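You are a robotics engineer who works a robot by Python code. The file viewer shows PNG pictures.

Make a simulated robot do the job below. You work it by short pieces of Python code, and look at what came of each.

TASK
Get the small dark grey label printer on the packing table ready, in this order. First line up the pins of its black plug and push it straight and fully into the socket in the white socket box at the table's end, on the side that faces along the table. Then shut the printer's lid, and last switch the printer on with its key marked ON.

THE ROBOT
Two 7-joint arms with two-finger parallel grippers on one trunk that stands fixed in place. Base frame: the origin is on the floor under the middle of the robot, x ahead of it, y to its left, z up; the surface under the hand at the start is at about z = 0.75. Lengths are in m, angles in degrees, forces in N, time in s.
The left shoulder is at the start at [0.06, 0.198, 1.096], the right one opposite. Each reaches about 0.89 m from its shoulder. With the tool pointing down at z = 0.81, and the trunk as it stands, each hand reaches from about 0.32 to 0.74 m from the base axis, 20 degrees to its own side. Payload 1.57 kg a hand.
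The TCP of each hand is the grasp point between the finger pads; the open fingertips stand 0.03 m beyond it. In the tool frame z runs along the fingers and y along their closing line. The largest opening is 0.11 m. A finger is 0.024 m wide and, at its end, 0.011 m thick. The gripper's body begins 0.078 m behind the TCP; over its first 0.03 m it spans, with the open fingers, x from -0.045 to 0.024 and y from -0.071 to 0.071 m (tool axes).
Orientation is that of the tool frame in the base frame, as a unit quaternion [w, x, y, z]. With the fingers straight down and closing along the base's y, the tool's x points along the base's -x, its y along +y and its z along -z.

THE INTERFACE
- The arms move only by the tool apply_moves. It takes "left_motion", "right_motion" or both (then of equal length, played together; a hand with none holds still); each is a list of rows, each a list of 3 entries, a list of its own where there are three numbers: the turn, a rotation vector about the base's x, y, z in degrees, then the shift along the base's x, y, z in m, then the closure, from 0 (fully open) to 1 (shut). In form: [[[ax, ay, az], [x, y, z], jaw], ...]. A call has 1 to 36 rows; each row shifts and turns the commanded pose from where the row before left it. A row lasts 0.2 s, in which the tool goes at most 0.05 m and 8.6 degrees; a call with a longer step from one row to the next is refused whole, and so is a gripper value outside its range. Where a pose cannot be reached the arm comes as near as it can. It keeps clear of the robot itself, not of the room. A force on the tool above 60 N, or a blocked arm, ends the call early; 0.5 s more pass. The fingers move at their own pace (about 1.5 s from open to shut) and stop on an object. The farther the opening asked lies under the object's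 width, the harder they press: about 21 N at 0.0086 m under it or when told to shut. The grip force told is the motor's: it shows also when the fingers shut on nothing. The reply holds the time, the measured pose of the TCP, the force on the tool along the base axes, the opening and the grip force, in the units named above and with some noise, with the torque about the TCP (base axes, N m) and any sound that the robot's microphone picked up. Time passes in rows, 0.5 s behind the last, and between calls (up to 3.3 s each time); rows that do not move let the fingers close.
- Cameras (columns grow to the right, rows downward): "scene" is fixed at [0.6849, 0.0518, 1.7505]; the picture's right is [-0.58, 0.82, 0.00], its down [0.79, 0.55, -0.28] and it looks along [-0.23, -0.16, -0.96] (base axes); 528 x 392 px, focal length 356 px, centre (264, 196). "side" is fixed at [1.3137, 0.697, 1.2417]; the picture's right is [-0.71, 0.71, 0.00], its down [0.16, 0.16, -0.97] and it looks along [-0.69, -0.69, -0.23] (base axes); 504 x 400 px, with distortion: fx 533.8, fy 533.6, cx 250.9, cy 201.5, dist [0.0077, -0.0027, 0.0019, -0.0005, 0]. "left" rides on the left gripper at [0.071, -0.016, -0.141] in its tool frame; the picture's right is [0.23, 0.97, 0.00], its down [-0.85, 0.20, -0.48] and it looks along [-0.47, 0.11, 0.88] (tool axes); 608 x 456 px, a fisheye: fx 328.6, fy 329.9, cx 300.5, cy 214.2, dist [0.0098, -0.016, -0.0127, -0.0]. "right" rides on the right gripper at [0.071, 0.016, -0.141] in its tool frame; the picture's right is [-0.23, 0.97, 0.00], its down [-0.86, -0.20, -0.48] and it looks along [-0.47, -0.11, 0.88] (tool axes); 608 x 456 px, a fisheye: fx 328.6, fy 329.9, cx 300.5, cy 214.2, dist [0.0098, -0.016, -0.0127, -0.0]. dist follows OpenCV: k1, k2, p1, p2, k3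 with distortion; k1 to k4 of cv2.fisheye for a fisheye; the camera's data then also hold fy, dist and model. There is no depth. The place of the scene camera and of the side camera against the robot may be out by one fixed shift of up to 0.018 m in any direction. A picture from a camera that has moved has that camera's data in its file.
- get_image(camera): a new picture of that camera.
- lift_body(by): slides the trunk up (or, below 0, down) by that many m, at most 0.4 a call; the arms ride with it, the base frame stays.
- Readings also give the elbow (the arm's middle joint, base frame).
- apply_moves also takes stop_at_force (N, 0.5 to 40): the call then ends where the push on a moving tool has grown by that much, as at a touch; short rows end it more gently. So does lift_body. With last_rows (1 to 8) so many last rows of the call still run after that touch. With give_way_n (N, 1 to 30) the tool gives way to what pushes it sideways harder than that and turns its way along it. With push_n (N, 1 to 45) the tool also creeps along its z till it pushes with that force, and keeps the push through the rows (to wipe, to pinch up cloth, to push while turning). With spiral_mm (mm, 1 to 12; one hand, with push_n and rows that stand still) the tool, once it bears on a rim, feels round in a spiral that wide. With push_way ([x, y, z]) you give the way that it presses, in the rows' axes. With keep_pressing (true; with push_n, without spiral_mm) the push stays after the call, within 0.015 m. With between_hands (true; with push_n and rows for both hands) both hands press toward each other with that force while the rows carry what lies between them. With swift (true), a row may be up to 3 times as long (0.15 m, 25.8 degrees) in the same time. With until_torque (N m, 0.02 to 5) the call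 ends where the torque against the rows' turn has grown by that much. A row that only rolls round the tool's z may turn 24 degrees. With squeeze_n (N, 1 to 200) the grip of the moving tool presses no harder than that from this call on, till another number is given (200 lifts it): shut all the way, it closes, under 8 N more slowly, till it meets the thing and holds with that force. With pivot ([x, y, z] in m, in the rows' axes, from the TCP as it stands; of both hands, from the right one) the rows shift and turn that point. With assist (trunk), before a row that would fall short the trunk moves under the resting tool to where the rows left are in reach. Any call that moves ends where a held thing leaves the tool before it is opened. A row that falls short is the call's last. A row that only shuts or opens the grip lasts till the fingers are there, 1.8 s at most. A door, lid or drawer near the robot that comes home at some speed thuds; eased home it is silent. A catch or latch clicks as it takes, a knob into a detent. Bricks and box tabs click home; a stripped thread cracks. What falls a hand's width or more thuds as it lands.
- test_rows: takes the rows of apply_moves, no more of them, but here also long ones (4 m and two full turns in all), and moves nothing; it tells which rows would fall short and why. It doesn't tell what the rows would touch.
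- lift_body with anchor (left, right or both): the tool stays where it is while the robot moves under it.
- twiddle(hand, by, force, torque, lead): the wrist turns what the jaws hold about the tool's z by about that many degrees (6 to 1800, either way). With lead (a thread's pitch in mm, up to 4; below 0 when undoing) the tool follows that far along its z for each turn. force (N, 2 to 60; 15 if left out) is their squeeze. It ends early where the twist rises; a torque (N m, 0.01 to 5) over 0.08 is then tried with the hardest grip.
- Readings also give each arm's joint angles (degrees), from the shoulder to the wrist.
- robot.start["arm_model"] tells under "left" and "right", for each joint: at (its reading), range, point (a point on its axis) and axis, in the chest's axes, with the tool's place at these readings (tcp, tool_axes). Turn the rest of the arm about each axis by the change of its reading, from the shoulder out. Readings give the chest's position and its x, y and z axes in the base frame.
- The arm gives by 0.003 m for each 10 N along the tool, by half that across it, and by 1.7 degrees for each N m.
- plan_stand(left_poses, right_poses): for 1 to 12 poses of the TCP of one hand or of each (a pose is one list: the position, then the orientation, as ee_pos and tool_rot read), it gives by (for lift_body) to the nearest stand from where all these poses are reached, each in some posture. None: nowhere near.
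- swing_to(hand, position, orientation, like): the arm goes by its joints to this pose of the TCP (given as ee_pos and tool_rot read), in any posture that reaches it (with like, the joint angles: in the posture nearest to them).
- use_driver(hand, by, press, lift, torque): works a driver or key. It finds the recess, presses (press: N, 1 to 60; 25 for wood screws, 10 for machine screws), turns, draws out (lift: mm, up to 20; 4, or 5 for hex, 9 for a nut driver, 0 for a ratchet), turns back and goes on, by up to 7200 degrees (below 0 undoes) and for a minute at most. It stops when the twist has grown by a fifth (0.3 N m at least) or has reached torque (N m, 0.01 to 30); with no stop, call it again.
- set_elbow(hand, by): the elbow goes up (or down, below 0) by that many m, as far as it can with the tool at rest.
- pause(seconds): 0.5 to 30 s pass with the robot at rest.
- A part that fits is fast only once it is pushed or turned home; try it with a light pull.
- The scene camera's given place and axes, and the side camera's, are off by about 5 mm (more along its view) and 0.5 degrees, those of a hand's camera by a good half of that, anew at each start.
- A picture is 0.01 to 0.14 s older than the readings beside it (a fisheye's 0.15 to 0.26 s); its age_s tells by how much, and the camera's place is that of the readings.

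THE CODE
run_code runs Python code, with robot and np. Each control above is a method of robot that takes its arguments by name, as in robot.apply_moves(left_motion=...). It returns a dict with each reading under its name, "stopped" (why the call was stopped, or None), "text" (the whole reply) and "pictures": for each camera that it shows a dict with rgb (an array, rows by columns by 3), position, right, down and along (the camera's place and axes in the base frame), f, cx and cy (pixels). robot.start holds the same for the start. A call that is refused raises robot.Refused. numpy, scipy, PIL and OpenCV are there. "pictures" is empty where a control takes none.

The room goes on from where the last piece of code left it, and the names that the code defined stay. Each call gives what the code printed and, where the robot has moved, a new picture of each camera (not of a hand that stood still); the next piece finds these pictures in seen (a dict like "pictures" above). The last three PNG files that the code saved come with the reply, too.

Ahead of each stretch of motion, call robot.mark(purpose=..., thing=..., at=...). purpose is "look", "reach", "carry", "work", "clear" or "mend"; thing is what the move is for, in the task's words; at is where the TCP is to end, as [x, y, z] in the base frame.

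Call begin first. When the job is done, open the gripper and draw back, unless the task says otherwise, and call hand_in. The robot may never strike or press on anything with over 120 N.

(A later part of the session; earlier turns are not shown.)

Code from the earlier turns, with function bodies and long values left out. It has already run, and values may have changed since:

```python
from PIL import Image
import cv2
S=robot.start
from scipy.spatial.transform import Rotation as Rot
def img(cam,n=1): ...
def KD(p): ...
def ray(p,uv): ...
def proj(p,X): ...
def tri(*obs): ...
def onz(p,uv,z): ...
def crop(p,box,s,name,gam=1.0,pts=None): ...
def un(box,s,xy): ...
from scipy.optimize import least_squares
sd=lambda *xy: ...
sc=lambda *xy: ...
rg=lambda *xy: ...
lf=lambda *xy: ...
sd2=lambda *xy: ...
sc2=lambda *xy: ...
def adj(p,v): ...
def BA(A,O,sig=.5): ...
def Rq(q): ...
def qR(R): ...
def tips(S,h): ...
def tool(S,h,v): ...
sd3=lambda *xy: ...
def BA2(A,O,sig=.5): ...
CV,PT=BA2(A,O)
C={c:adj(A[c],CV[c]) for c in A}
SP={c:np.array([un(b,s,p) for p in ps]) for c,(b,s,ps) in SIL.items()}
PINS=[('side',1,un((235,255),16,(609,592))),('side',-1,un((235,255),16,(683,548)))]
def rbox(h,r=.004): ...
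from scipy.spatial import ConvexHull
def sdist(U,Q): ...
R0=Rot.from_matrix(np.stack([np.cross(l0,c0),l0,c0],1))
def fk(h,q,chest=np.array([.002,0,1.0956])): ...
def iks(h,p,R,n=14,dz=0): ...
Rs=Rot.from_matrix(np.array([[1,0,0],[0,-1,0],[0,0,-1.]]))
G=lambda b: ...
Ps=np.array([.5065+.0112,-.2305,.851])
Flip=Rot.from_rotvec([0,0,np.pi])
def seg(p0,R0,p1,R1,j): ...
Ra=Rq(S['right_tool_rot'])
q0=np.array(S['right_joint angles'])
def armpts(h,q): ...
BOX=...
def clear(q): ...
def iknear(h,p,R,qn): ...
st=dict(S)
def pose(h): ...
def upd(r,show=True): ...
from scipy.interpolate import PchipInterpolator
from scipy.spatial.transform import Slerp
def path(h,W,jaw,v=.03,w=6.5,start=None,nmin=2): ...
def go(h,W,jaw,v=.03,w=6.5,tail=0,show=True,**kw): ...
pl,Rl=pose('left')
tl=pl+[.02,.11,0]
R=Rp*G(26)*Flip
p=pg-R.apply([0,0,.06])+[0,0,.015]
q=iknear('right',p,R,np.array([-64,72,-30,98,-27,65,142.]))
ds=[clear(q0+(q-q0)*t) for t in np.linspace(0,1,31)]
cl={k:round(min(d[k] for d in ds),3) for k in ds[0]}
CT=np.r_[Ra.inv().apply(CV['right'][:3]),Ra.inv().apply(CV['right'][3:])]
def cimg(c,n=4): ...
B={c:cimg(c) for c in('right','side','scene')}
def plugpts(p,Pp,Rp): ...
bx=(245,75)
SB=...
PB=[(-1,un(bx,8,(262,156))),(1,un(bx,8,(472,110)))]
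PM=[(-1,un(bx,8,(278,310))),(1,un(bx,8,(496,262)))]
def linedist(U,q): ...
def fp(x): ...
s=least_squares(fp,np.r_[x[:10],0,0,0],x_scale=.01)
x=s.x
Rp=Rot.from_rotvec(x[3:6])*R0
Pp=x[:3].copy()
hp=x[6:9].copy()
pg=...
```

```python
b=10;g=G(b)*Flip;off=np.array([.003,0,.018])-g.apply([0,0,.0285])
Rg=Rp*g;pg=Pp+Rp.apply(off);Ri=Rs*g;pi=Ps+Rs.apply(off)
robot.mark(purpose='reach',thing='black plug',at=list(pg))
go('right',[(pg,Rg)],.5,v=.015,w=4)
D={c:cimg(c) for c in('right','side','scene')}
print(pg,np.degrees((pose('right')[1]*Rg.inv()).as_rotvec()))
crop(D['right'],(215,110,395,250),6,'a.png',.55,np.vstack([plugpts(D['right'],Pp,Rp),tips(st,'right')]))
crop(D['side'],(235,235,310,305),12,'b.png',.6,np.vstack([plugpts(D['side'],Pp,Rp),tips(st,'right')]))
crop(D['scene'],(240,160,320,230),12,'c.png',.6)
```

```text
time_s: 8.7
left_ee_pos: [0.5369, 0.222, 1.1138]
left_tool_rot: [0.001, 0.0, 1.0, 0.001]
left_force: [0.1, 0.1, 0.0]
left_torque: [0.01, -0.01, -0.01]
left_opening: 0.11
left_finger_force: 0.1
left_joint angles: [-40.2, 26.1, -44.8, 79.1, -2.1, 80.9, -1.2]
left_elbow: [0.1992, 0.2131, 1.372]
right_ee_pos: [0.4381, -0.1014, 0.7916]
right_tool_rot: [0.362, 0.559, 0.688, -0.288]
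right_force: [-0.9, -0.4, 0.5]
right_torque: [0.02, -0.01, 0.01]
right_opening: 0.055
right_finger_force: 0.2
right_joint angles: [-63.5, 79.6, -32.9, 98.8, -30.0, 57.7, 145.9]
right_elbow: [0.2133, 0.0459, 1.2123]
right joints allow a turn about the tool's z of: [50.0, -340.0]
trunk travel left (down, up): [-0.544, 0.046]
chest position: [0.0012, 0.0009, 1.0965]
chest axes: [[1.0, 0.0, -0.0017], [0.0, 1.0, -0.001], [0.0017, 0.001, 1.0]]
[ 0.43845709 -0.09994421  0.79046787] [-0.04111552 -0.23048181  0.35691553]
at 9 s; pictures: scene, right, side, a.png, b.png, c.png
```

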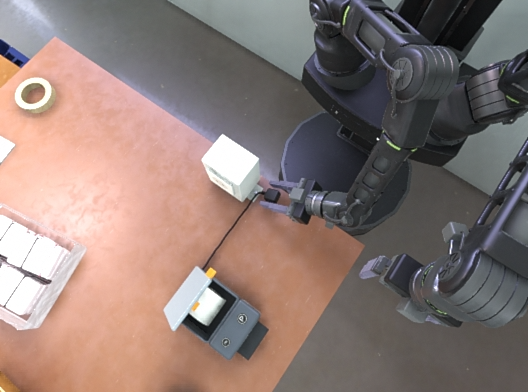

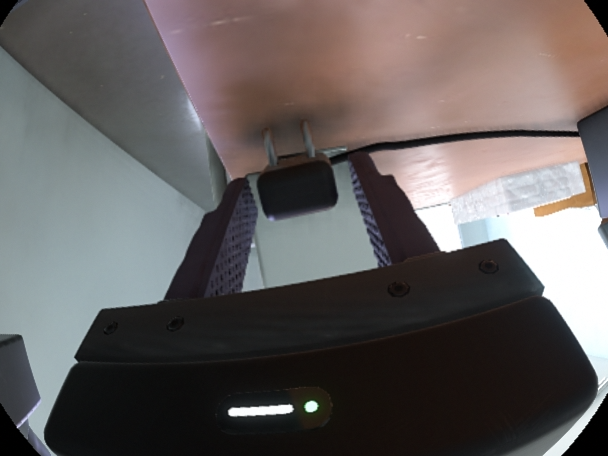

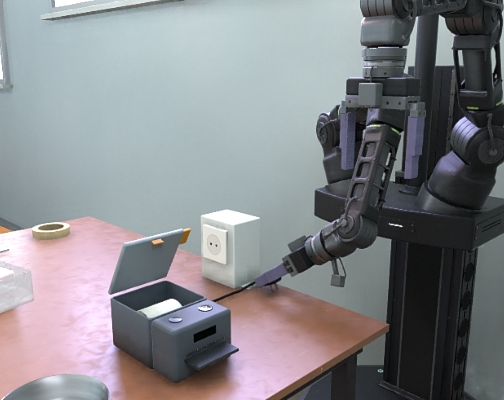

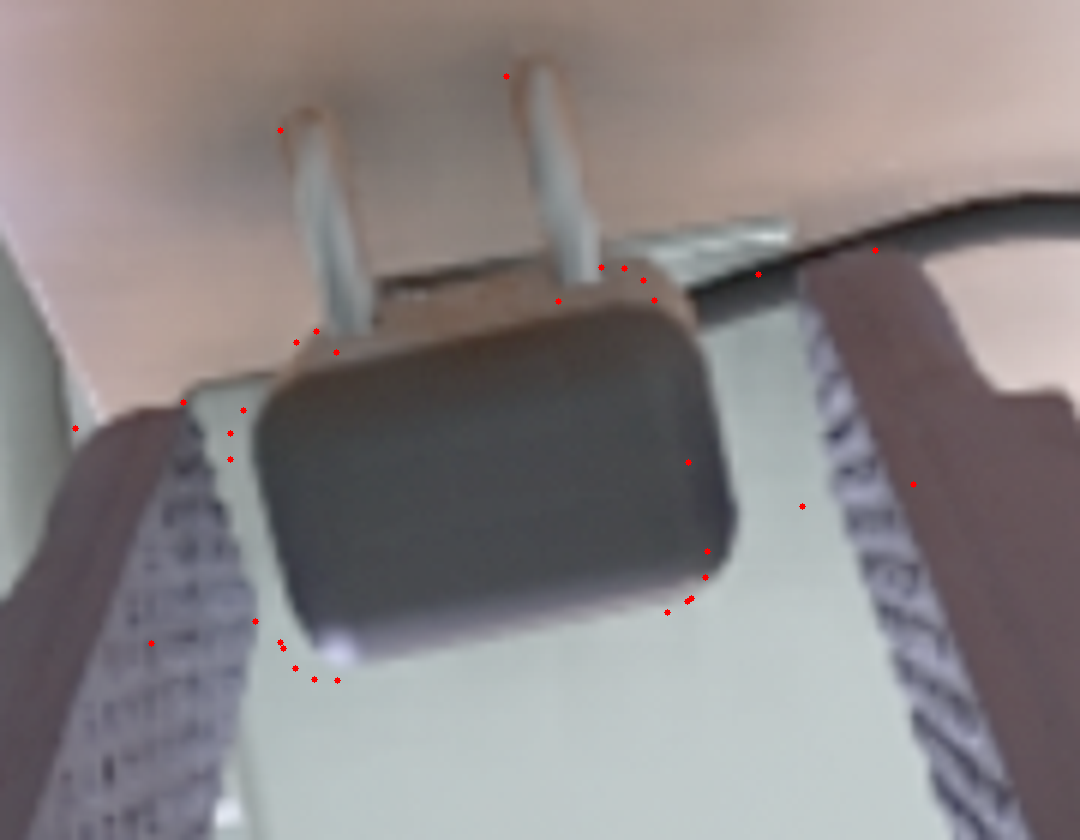

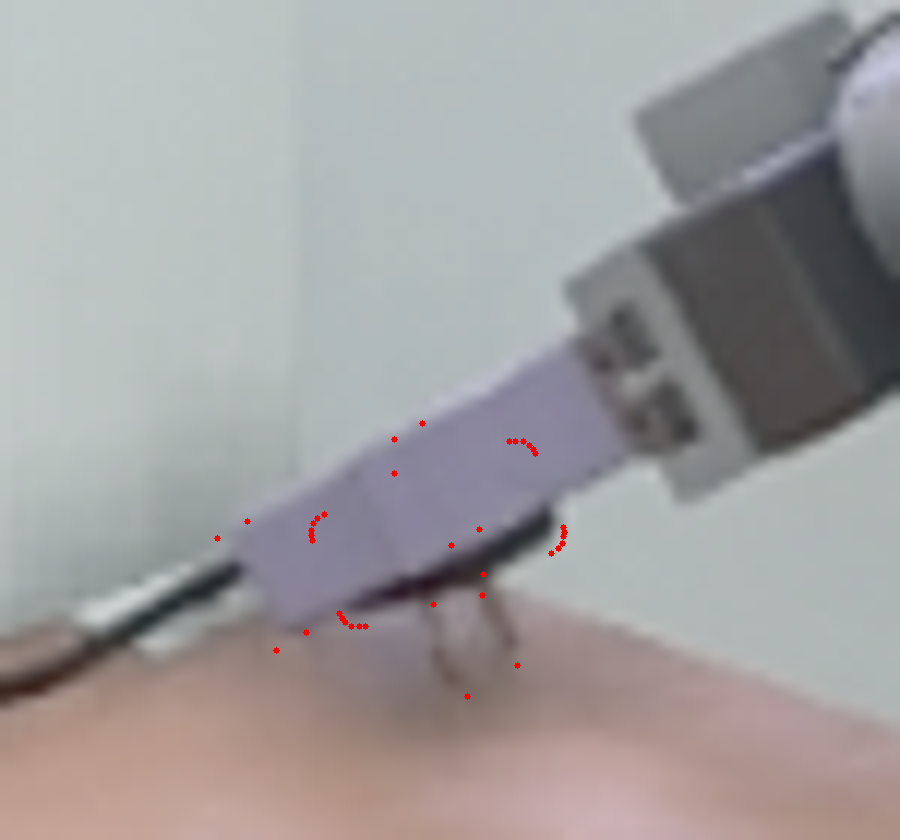

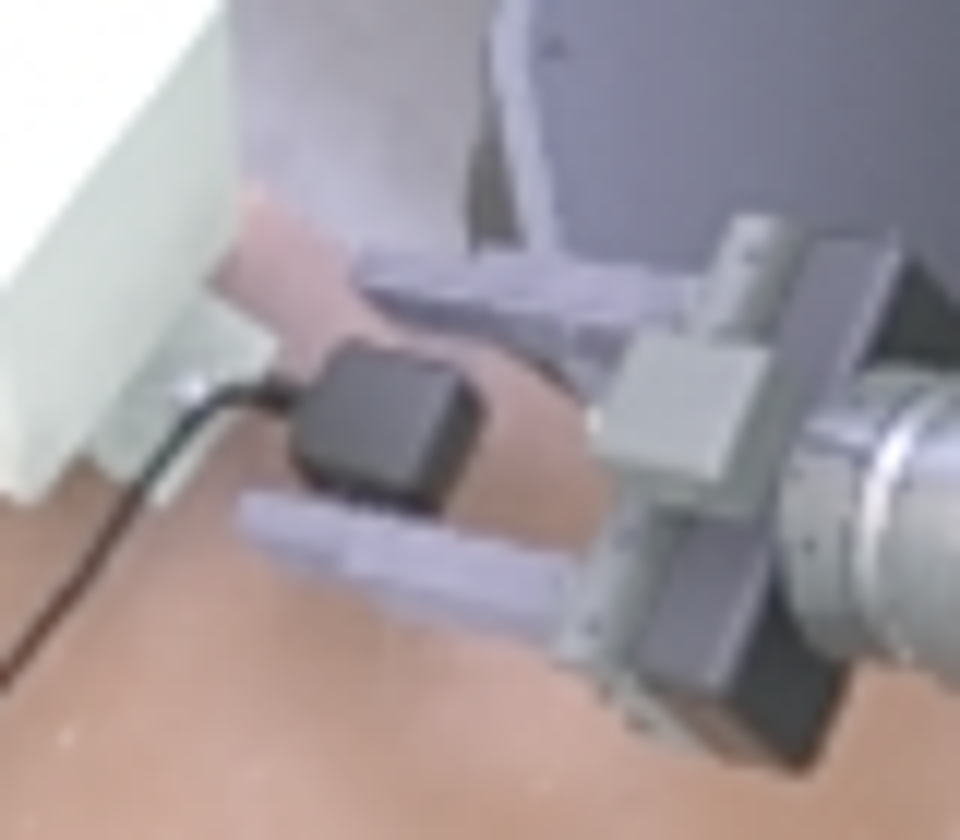

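```python
Z=lambda j:[[0,0,0],[0,0,0],j]
upd(robot.apply_moves(right_motion=[[[0,0,0],[.0015,.0003,0],1],Z(1)]))
E={c:cimg(c) for c in('right','side','scene')}
crop(E['right'],(215,110,395,250),6,'a.png',.55,np.vstack([plugpts(E['right'],Pp,Rp),tips(st,'right')]))
crop(E['scene'],(240,160,320,230),12,'c.png',.6)
```

```text
time_s: 10.1
left_ee_pos: [0.5369, 0.2219, 1.1138]
left_tool_rot: [0.001, 0.0, 1.0, 0.001]
left_force: [-0.4, 0.7, 0.2]
left_torque: [-0.02, 0.0, -0.05]
left_opening: 0.11
left_finger_force: 0.1
left_joint angles: [-40.1, 26.1, -44.8, 79.1, -2.1, 80.9, -1.2]
left_elbow: [0.1982, 0.2114, 1.3726]
right_ee_pos: [0.4401, -0.1012, 0.7918]
right_tool_rot: [0.361, 0.558, 0.688, -0.291]
right_force: [-1.3, 0.7, -0.6]
right_torque: [0.02, 0.02, -0.05]
right_opening: 0.0353
right_finger_force: 21.3
right_joint angles: [-63.3, 79.7, -32.9, 98.4, -29.9, 58.1, 145.5]
right_elbow: [0.2171, 0.0444, 1.2118]
right joints allow a turn about the tool's z of: [50.0, -340.0]
trunk travel left (down, up): [-0.544, 0.046]
chest position: [0.0011, 0.0008, 1.0965]
chest axes: [[1.0, 0.0, -0.0016], [0.0, 1.0, -0.0009], [0.0016, 0.0009, 1.0]]
at 10 s; pictures: scene, right, side, a.png, c.png
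```

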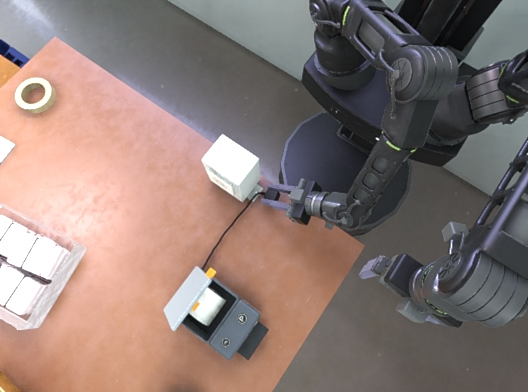

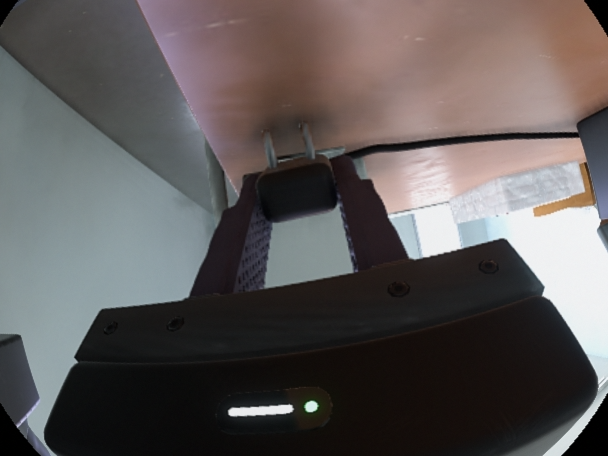

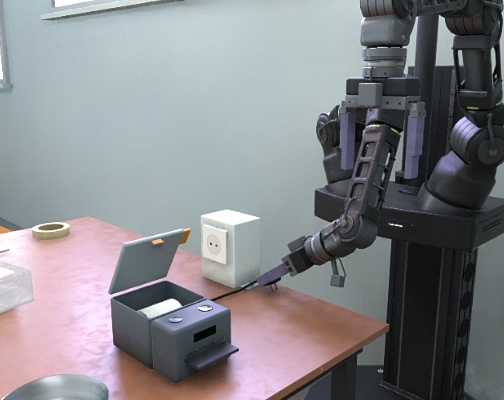

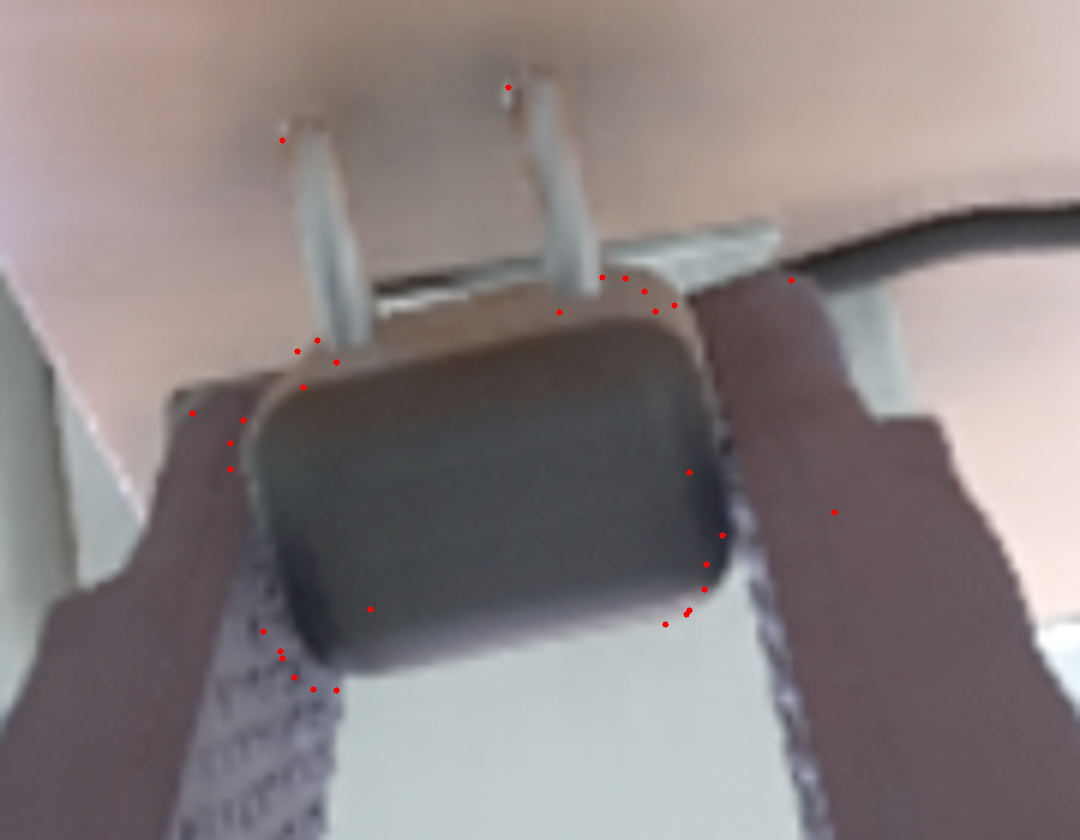

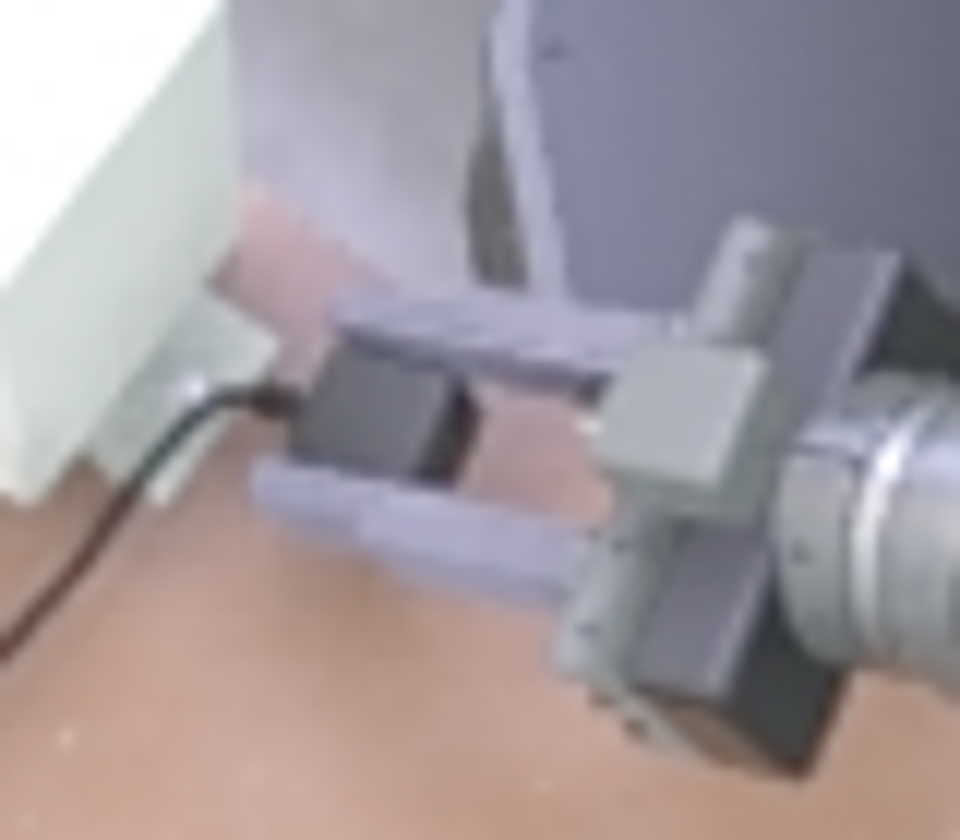

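```python
pc,Rc=pose('right');sl=Slerp([0,1],Rot.concatenate([Rc,Ri]))
tgt=pi+[.055,0,0]
W=[(pc+[.012,.003,.035],sl(.08)),(np.array([.53,-.105,.86]),sl(.45)),(np.array([.58,-.165,.865]),sl(.75)),(tgt,Ri)]
rows=path('right',W,1,v=.025,w=7)
p_,R_=pc.copy(),Rc;loc=np.array([[.04,.012,.012],[.04,-.012,.012],[0,.03,.03],[0,-.03,.03],[0,0,.06],[.024,.06,-.078],[.024,-.06,-.078],[.095,.016,-.13]]);m=9
for r_ in rows:
    p_=p_+r_[1];R_=Rot.from_rotvec(np.radians(r_[0]))*R_;X=p_+R_.apply(loc);m=min(m,np.linalg.norm(X-np.clip(X,*BOX['sock']),axis=1).min())
t=robot.test_rows(right_motion=rows)['text'];print(len(rows),m,t)
if m>.015 and 'every row' in t:
    robot.mark(purpose='carry',thing='black plug',at=list(tgt))
    upd(robot.apply_moves(right_motion=rows))
    F={c:cimg(c,6) for c in('right','side','scene')}
    crop(F['right'],(170,0,430,230),4,'a.png',.7,np.array([PT[k] for k in('h1','h2','plBR')]))
    crop(F['side'],(160,205,245,285),12,'b.png',.7)
```

```text
18 0.02137328783582107 every row is in reach
time_s: 14.2
left_ee_pos: [0.5376, 0.2208, 1.1144]
left_tool_rot: [0.001, 0.0, 1.0, 0.001]
left_force: [0.2, 0.3, -0.2]
left_torque: [0.02, 0.02, 0.0]
left_opening: 0.11
left_finger_force: 0.0
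left_joint angles: [-40.2, 25.9, -44.8, 79.2, -2.2, 80.9, -1.2]
left_elbow: [0.1956, 0.2124, 1.3765]
right_ee_pos: [0.581, -0.2311, 0.8602]
right_tool_rot: [-0.092, 0.003, 0.996, 0.002]
right_force: [-1.3, 1.2, -0.2]
right_torque: [-0.02, 0.05, 0.03]
right_opening: 0.0355
right_finger_force: 20.6
right_joint angles: [2.1, 51.1, -1.5, 71.5, -20.3, 68.6, 8.5]
right_elbow: [0.3224, -0.2654, 1.2474]
right joints allow a turn about the tool's z of: [200.0, -190.0]
trunk travel left (down, up): [-0.544, 0.046]
chest position: [0.0019, -0.0001, 1.0976]
chest axes: [[1.0, 0.0, -0.0022], [0.0, 1.0, 0.0001], [0.0022, -0.0001, 1.0]]
at 14 s; pictures: scene, right, side, a.png, b.png
```

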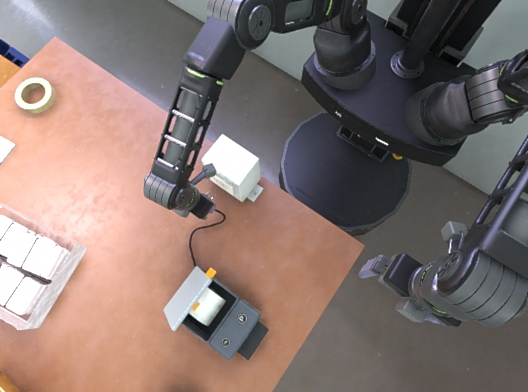

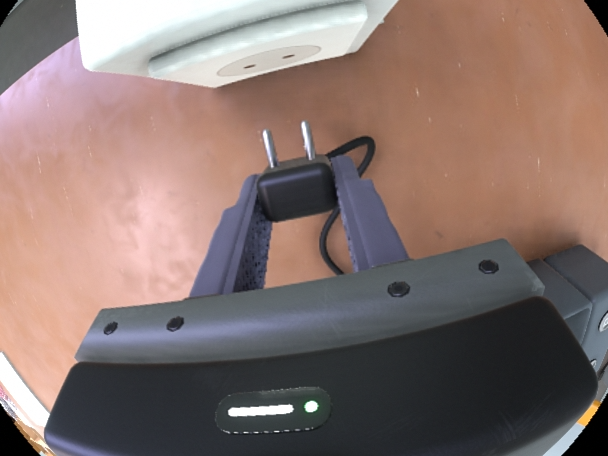

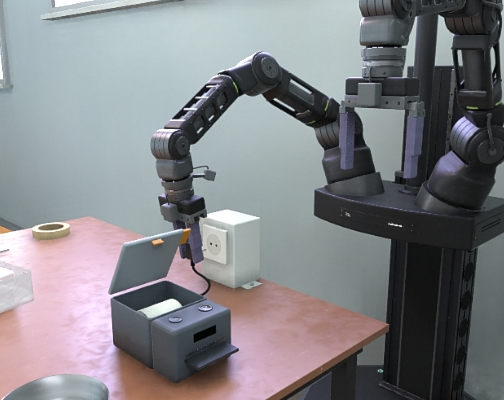

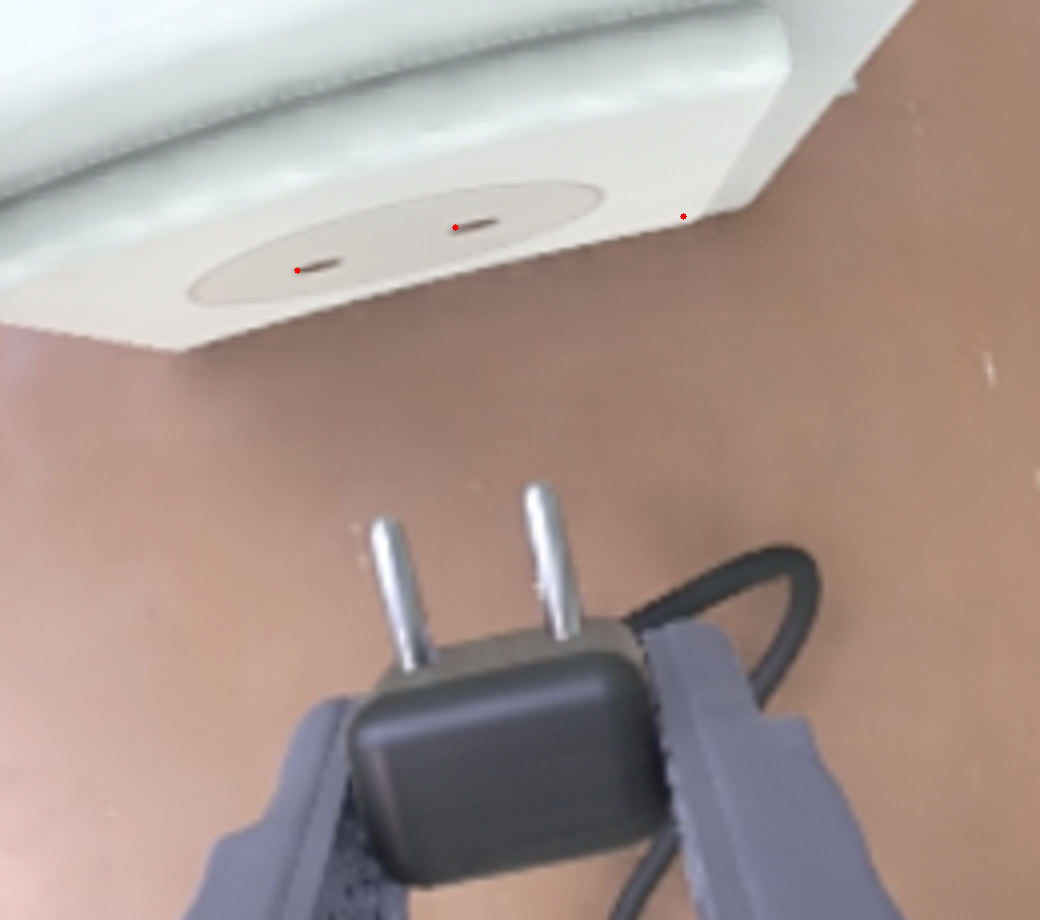

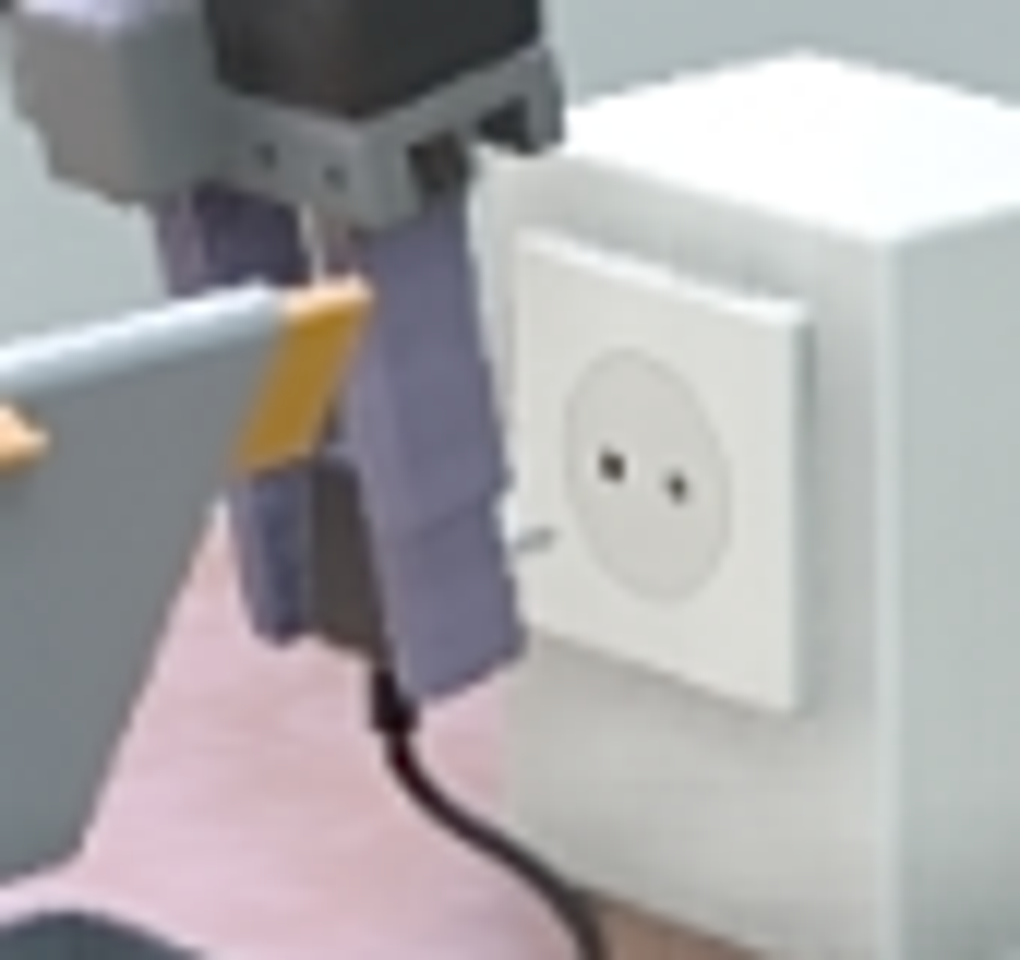

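```python
crop(F['right'],(235,40,335,175),8,'a.png',.8)
crop(F['right'],(235,140,365,235),8,'b.png',.5)
crop(F['side'],(195,230,227,260),30,'c.png',1)
gs=F['side']['rgb'].astype(float).mean(2)
print(np.arange(200,220));print(gs[240:253,200:220].round().astype(int))
def cen(p,box):
    a=p['rgb'].astype(float).mean(2)[box[1]:box[3],box[0]:box[2]];a=(a/255)**2.2;w=np.clip(np.median(a)*.94-a,0,None);Y,X=np.mgrid[box[1]:box[3],box[0]:box[2]]
    return np.array([(w*X).sum(),(w*Y).sum()])/w.sum()
hs=[cen(F['side'],(208,241,214,247)),cen(F['side'],(214,242,219,248))];hr=[cen(F['right'],(241,62,258,71)),cen(F['right'],(280,52,297,61))]
print(hs,hr)
for a_,b_ in zip(hs,hr):print(tri((F['side'],a_),(F['right'],b_)))
```

```text
[200 201 202 203 204 205 206 207 208 209 210 211 212 213 214 215 216 217
 218 219]
[[ 77  94 159 196 198 199 198 176 184 184 187 187 188 188 187 187 187 188
  182 198]
 [ 79  88 173 198 199 200 196 176 183 186 187 190 189 187 187 186 186 188
  187 184]
 [ 82  81 173 204 201 200 196 177 185 188 139 173 192 187 186 187 187 187
  188 182]
 [ 83  82 158 207 202 199 200 175 186 192  63  58 193 189 188 190 189 190
  188 186]
 [ 84  78 119 205 201 198 200 171 185 189  95  62 194 189 190 163 135 188
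  190 187]
 [ 81  73 129 205 199 198 200 179 182 188 189 168 191 188 189 138  54 158
  192 189]
 [ 71 108 194 204 198 198 200 183 180 183 186 186 186 186 188 177 106 161
  191 189]
 [ 71 135 216 204 199 199 201 193 176 182 184 185 185 185 185 188 180 186
  189 188]
 [ 73 111 217 206 200 191 199 198 182 182 183 184 184 184 184 184 185 186
  187 188]
 [ 74 101 204 172 147 133 174 199 188 178 183 184 183 183 184 184 185 185
  186 187]
 [ 75  74 148 133 140 150 191 200 196 182 182 183 183 183 184 184 184 185
  186 183]
 [ 77  75 132 175 189 193 199 198 198 187 177 184 184 184 184 185 185 185
  186 179]
 [ 81  81 130 192 200 196 197 196 198 198 183 182 183 185 185 185 185 186
  184 186]]
[array([210.49237903, 243.34654916]), array([215.93296061, 245.10031521])] [array([249.31601172,  66.08615144]), array([287.90059291,  56.09796658])]
(array([ 0.5091, -0.2385,  0.852 ]), [0.0009, 0.0009])
(array([ 0.5089, -0.2195,  0.8519]), [0.0006, 0.0006])
at 14 s; pictures: a.png, b.png, c.png
```

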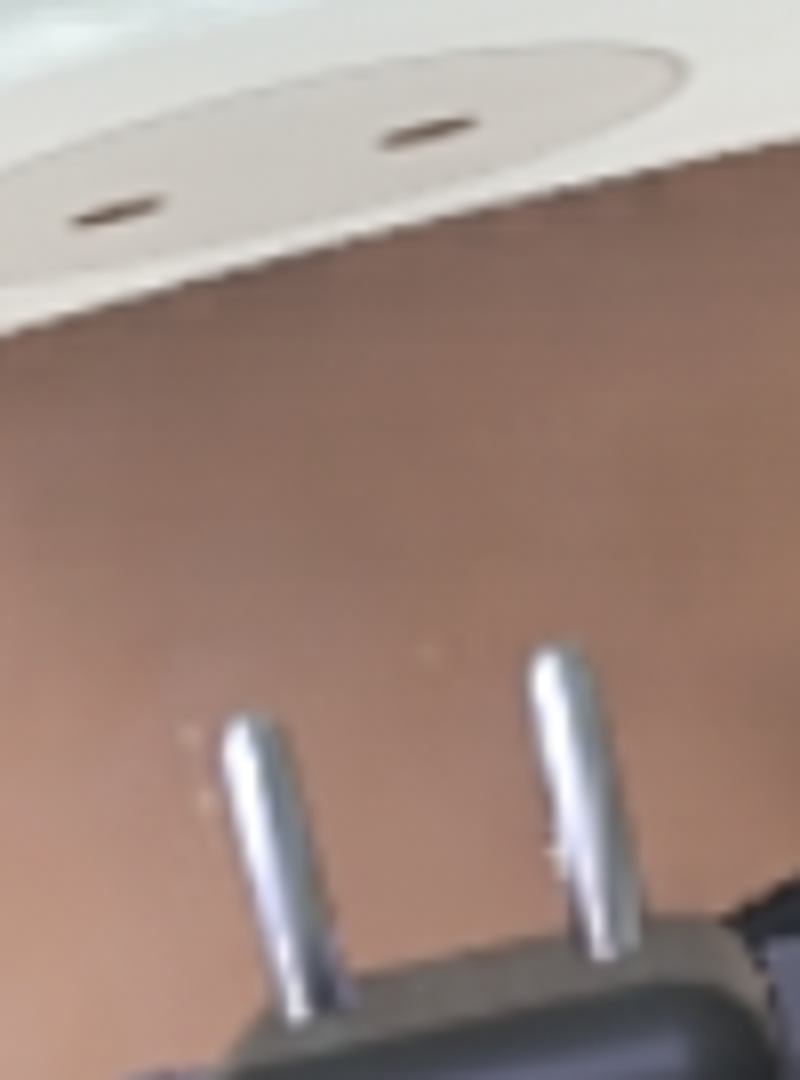

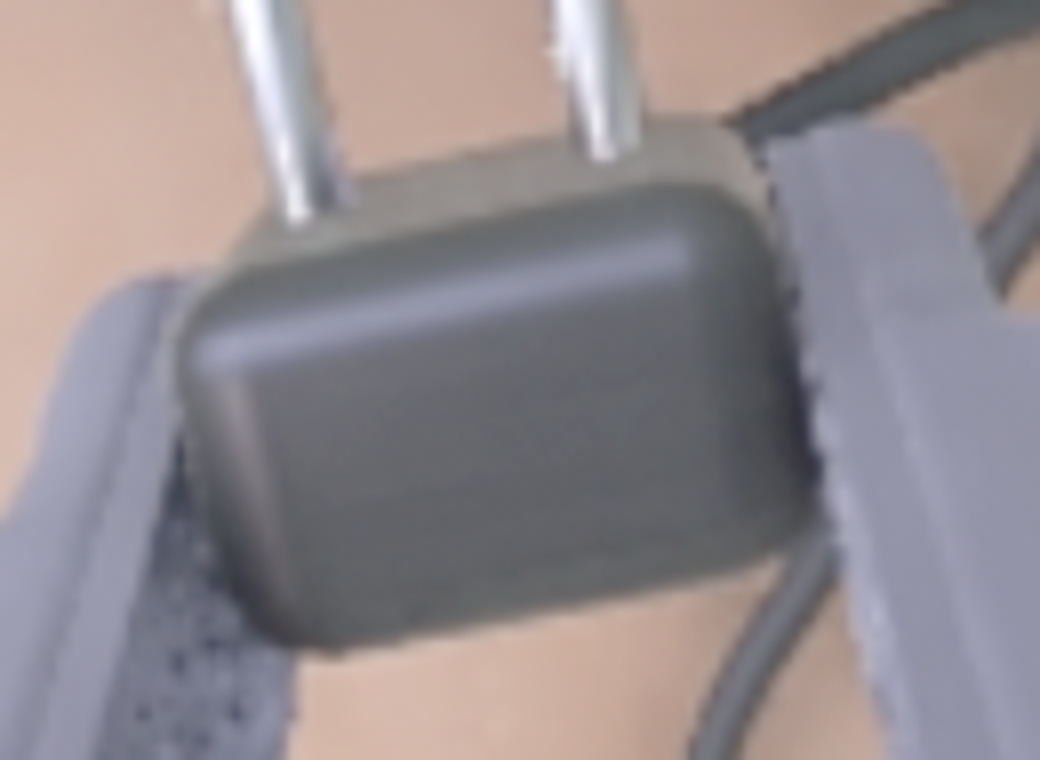

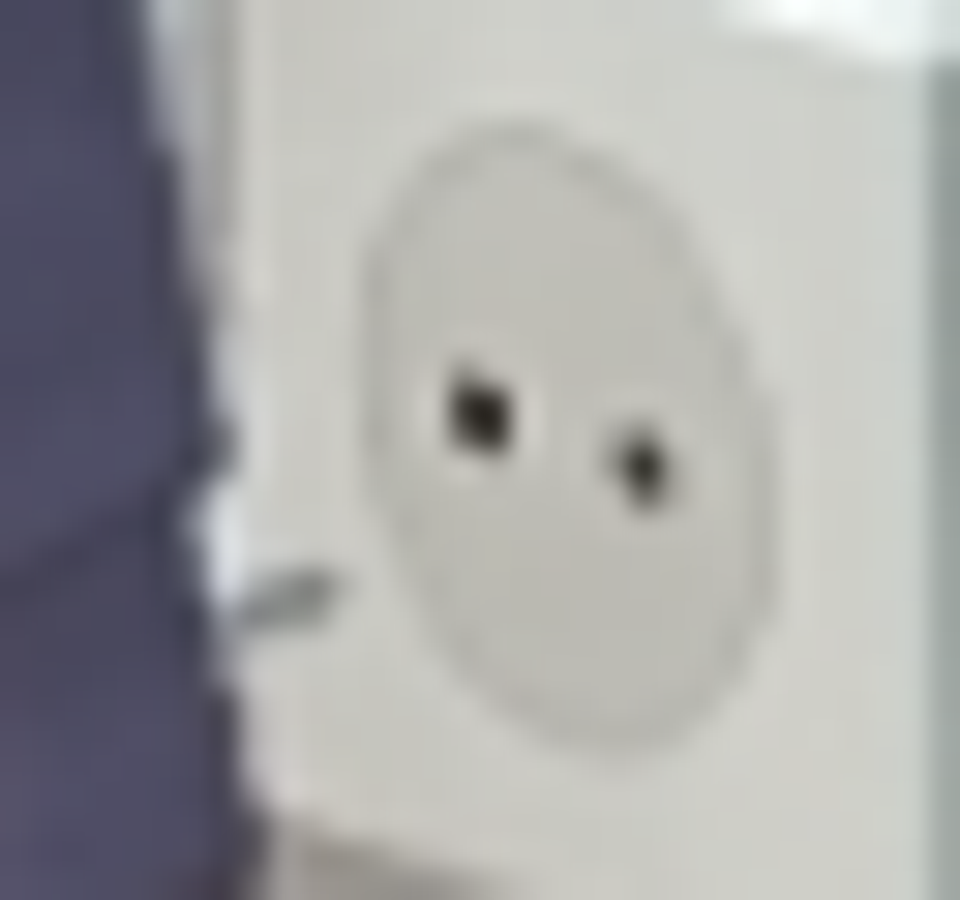

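```python
u8=lambda *p:un((235,40),8,p)
tipL,tipR,basL,basR=u8(256,745),u8(562,677),u8(317,1008),u8(611,945)
X,e=tri((F['side'],(205.3,249.0)),(F['right'],tipR));print(X,e)
for z in(.848,.85,.852):
    q=[onz(F['right'],u,z) for u in(tipL,tipR,basL,basR)];print(z,*q,np.linalg.norm(q[0]-q[1]).round(5),np.linalg.norm(q[2]-q[3]).round(5))
print([onz(F['right'],u,.852) for u in hr])
u4=lambda *p:un((170,0),4,p)
print('plate bottom edge',[onz(F['right'],u,.811) for u in(u4(180,352),u4(450,279),u4(700,221))])
SF=np.array([un((235,140),8,p) for p in[(270,205),(400,168),(520,138),(690,116),(745,140),(180,350),(200,480),(250,612),(320,655),(500,628),(700,582),(790,550),(816,480),(795,300)]])
TE=np.array([un((235,140),8,p) for p in[(300,262),(450,222),(640,186)]])
def ff(x):
    R=Rot.from_rotvec(x[3:6])*Rs;h=x[6:9];Bx=x[:3]+R.apply(rbox(h,x[9]));r=list(sdist(proj(F['right'],Bx),SF)/.5)
    for s_,d,u in((1,.017,tipL),(-1,.017,tipR),(1,0,basL),(-1,0,basR)):r+=list((proj(F['right'],x[:3]+R.apply([-h[0]-d,s_*.0095,0]))[0]-u)/.4)
    r+=list((h-[.0115,.018,.0185])/[.0007,.0004,.001])+[(x[9]-.004)/.001]
    return np.array(r)
s=least_squares(ff,[.572,-.231,.85,0,0,0,.0115,.018,.0185,.004],x_scale=.01)
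print(s.x[:3],np.degrees(s.x[3:6]),s.x[6:],s.fun.std(),np.degrees(np.sqrt(np.diag(np.linalg.inv(s.jac.T@s.jac)))[3:6]))
print(np.degrees((pose('right')[1]*Ri.inv()).as_rotvec()))
```

```text
[ 0.5425 -0.2192  0.85  ] [0.0003, 0.0003]
0.848 [ 0.542  -0.2383  0.848 ] [ 0.5424 -0.2191  0.848 ] [ 0.5588 -0.2387  0.848 ] [ 0.5591 -0.2199  0.848 ] 0.0192 0.0188
0.85 [ 0.5419 -0.238   0.85  ] [ 0.5423 -0.219   0.85  ] [ 0.5586 -0.2383  0.85  ] [ 0.5589 -0.2198  0.85  ] 0.019 0.0185
0.852 [ 0.5419 -0.2377  0.852 ] [ 0.5422 -0.2189  0.852 ] [ 0.5583 -0.238   0.852 ] [ 0.5586 -0.2197  0.852 ] 0.0188 0.0183
[array([ 0.5084, -0.238 ,  0.852 ]), array([ 0.5085, -0.2191,  0.852 ])]
plate bottom edge [array([ 0.5077, -0.2684,  0.811 ]), array([ 0.5082, -0.2258,  0.811 ]), array([ 0.5077, -0.1878,  0.811 ])]
[ 0.57149159 -0.2293406   0.84804574] [ 0.08062975 -0.01134397 -1.06579233] [0.01237184 0.01808513 0.01846074 0.00606321] 0.7966267810195197 [0.71992803 0.86293913 0.31519569]
[ 0.1983014   0.55480976 -0.36235403]
at 14 s; pictures: none, as the robot has not moved
```

```python
pc,Rc=pose('right');tgt=pc+[-.026,.0006,.0022]
robot.mark(purpose='carry',thing='black plug',at=list(tgt))
go('right',[(tgt,Rot.from_rotvec(np.radians([0,0,1.1]))*Rc)],1,v=.01,tail=0)
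H={c:cimg(c,6) for c in('right','side')}
crop(H['right'],(235,85,335,175),10,'a.png',.8)
crop(H['side'],(195,230,227,260),30,'c.png',1)
```

```text
time_s: 16.0
left_ee_pos: [0.5377, 0.2208, 1.1144]
left_tool_rot: [0.001, 0.0, 1.0, 0.001]
left_force: [0.5, 0.0, -0.4]
left_torque: [-0.02, 0.02, 0.01]
left_opening: 0.11
left_finger_force: 0.0
left_joint angles: [-40.2, 26.0, -44.8, 79.2, -2.2, 80.9, -1.2]
left_elbow: [0.1956, 0.2124, 1.3765]
right_ee_pos: [0.5543, -0.2296, 0.8627]
right_tool_rot: [-0.091, -0.005, 0.996, -0.003]
right_force: [0.8, -0.6, -1.0]
right_torque: [-0.06, 0.01, 0.0]
right_opening: 0.0355
right_finger_force: 21.0
right_joint angles: [1.4, 46.1, -2.0, 80.8, -21.3, 64.7, 9.6]
right_elbow: [0.3067, -0.2685, 1.2718]
right joints allow a turn about the tool's z of: [210.0, -200.0]
trunk travel left (down, up): [-0.544, 0.046]
chest position: [0.0019, -0.0002, 1.0976]
chest axes: [[1.0, 0.0, -0.0022], [0.0, 1.0, 0.0002], [0.0022, -0.0002, 1.0]]
at 16 s; pictures: scene, right, side, a.png, c.png
```

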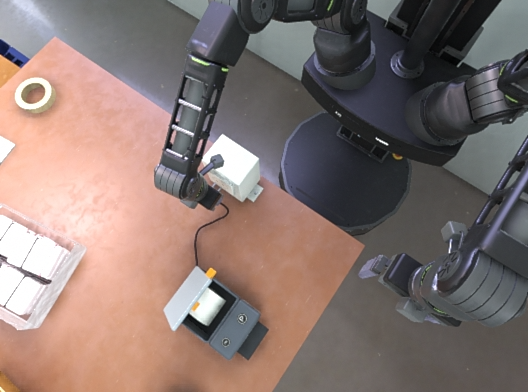

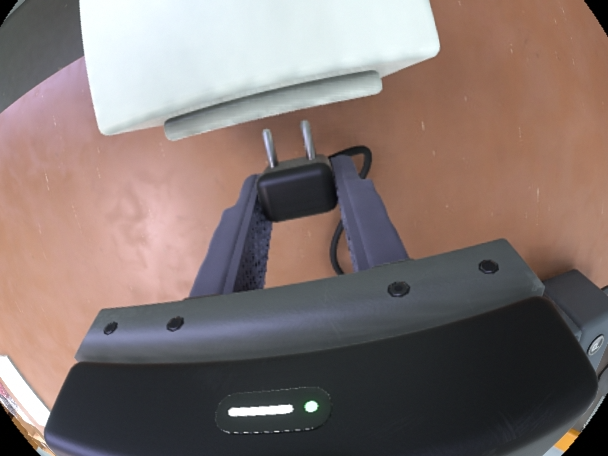

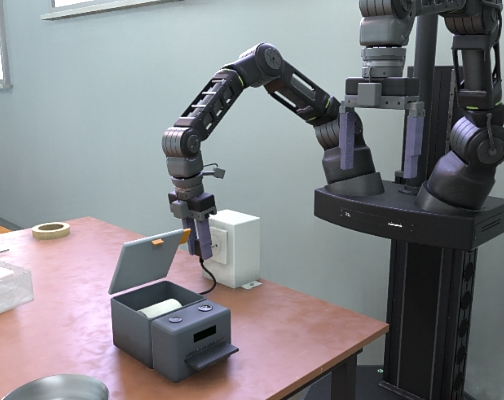

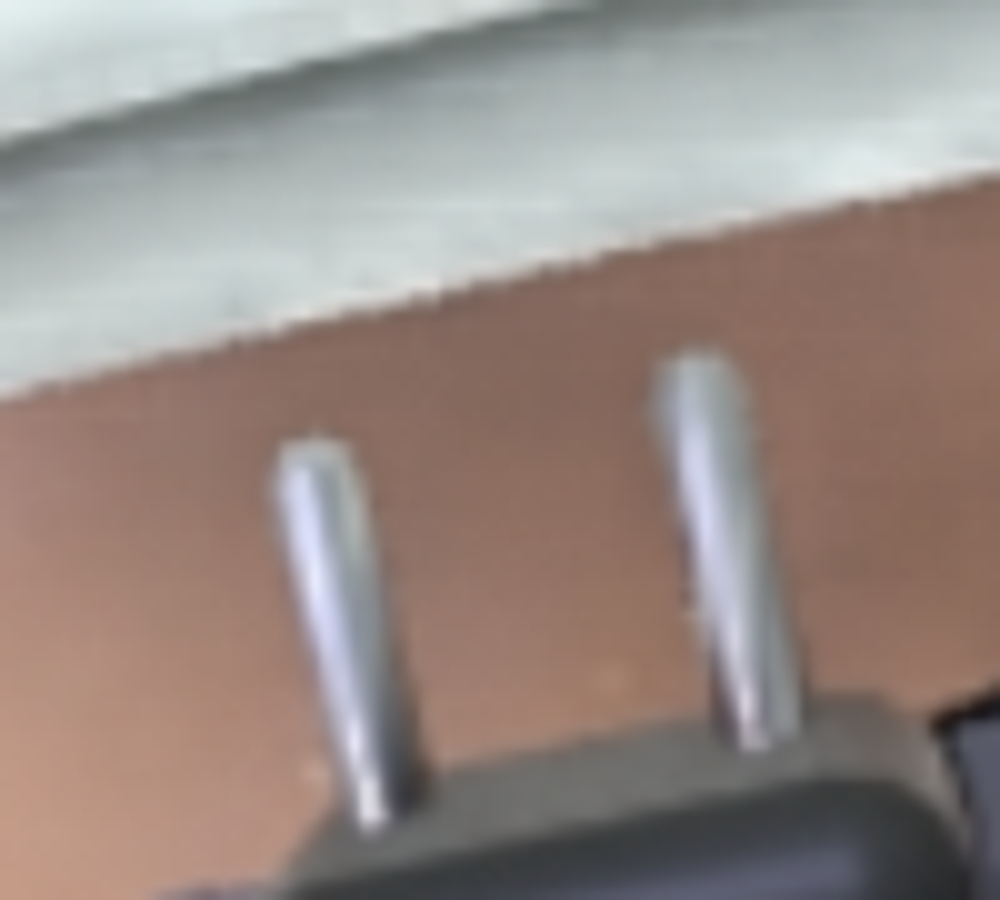

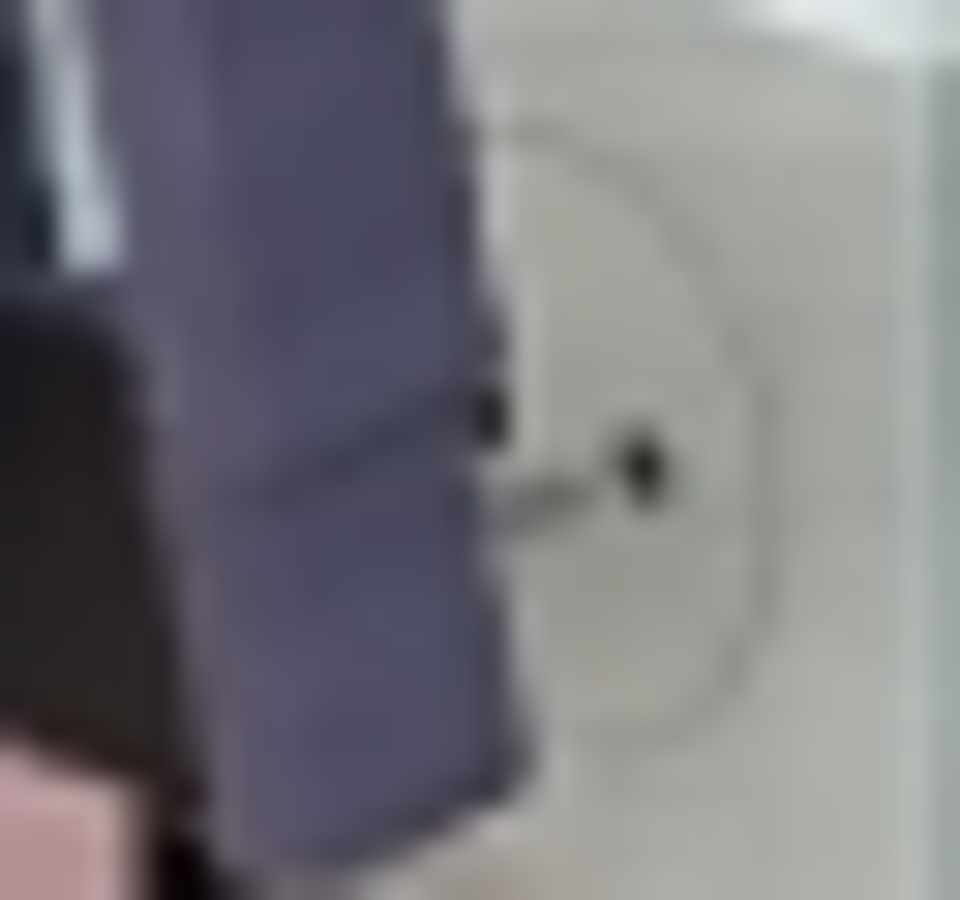

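```python
print([onz(H['right'],u,.852) for u in(tipL,tipR,basL,basR)])
a=H['right']['rgb']
def ortho(p,z,xr,yr,res=.0002):
    xs=np.arange(*xr,res);ys=np.arange(*yr,res);XX,YY=np.meshgrid(xs,ys,indexing='ij')
    U=proj(p,np.stack([XX.ravel(),YY.ravel(),np.full(XX.size,z)],1)).reshape(*XX.shape,2).astype(np.float32)
    return cv2.remap(p['rgb'],U[...,0],U[...,1],cv2.INTER_CUBIC)
o=np.vstack([ortho(H['right'],.893,(.49,.52),(-.2985,-.1585),.000125),ortho(H['right'],.852,(.5,.56),(-.2985,-.1585),.000125),ortho(F['right'],.852,(.49,.52),(-.2985,-.1585),.000125),ortho(F['right'],.893,(.49,.52),(-.2985,-.1585),.000125)]).copy()
for yy in(-.041,-.0095,.0095,.041):o[::3,int(560+yy/.000125)]=(255,0,0)
Image.fromarray(o).save('a.png')
```

```text
[array([ 0.516 , -0.2395,  0.852 ]), array([ 0.516 , -0.2203,  0.852 ]), array([ 0.5327, -0.2395,  0.852 ]), array([ 0.5327, -0.2209,  0.852 ])]
at 16 s; pictures: a.png
```

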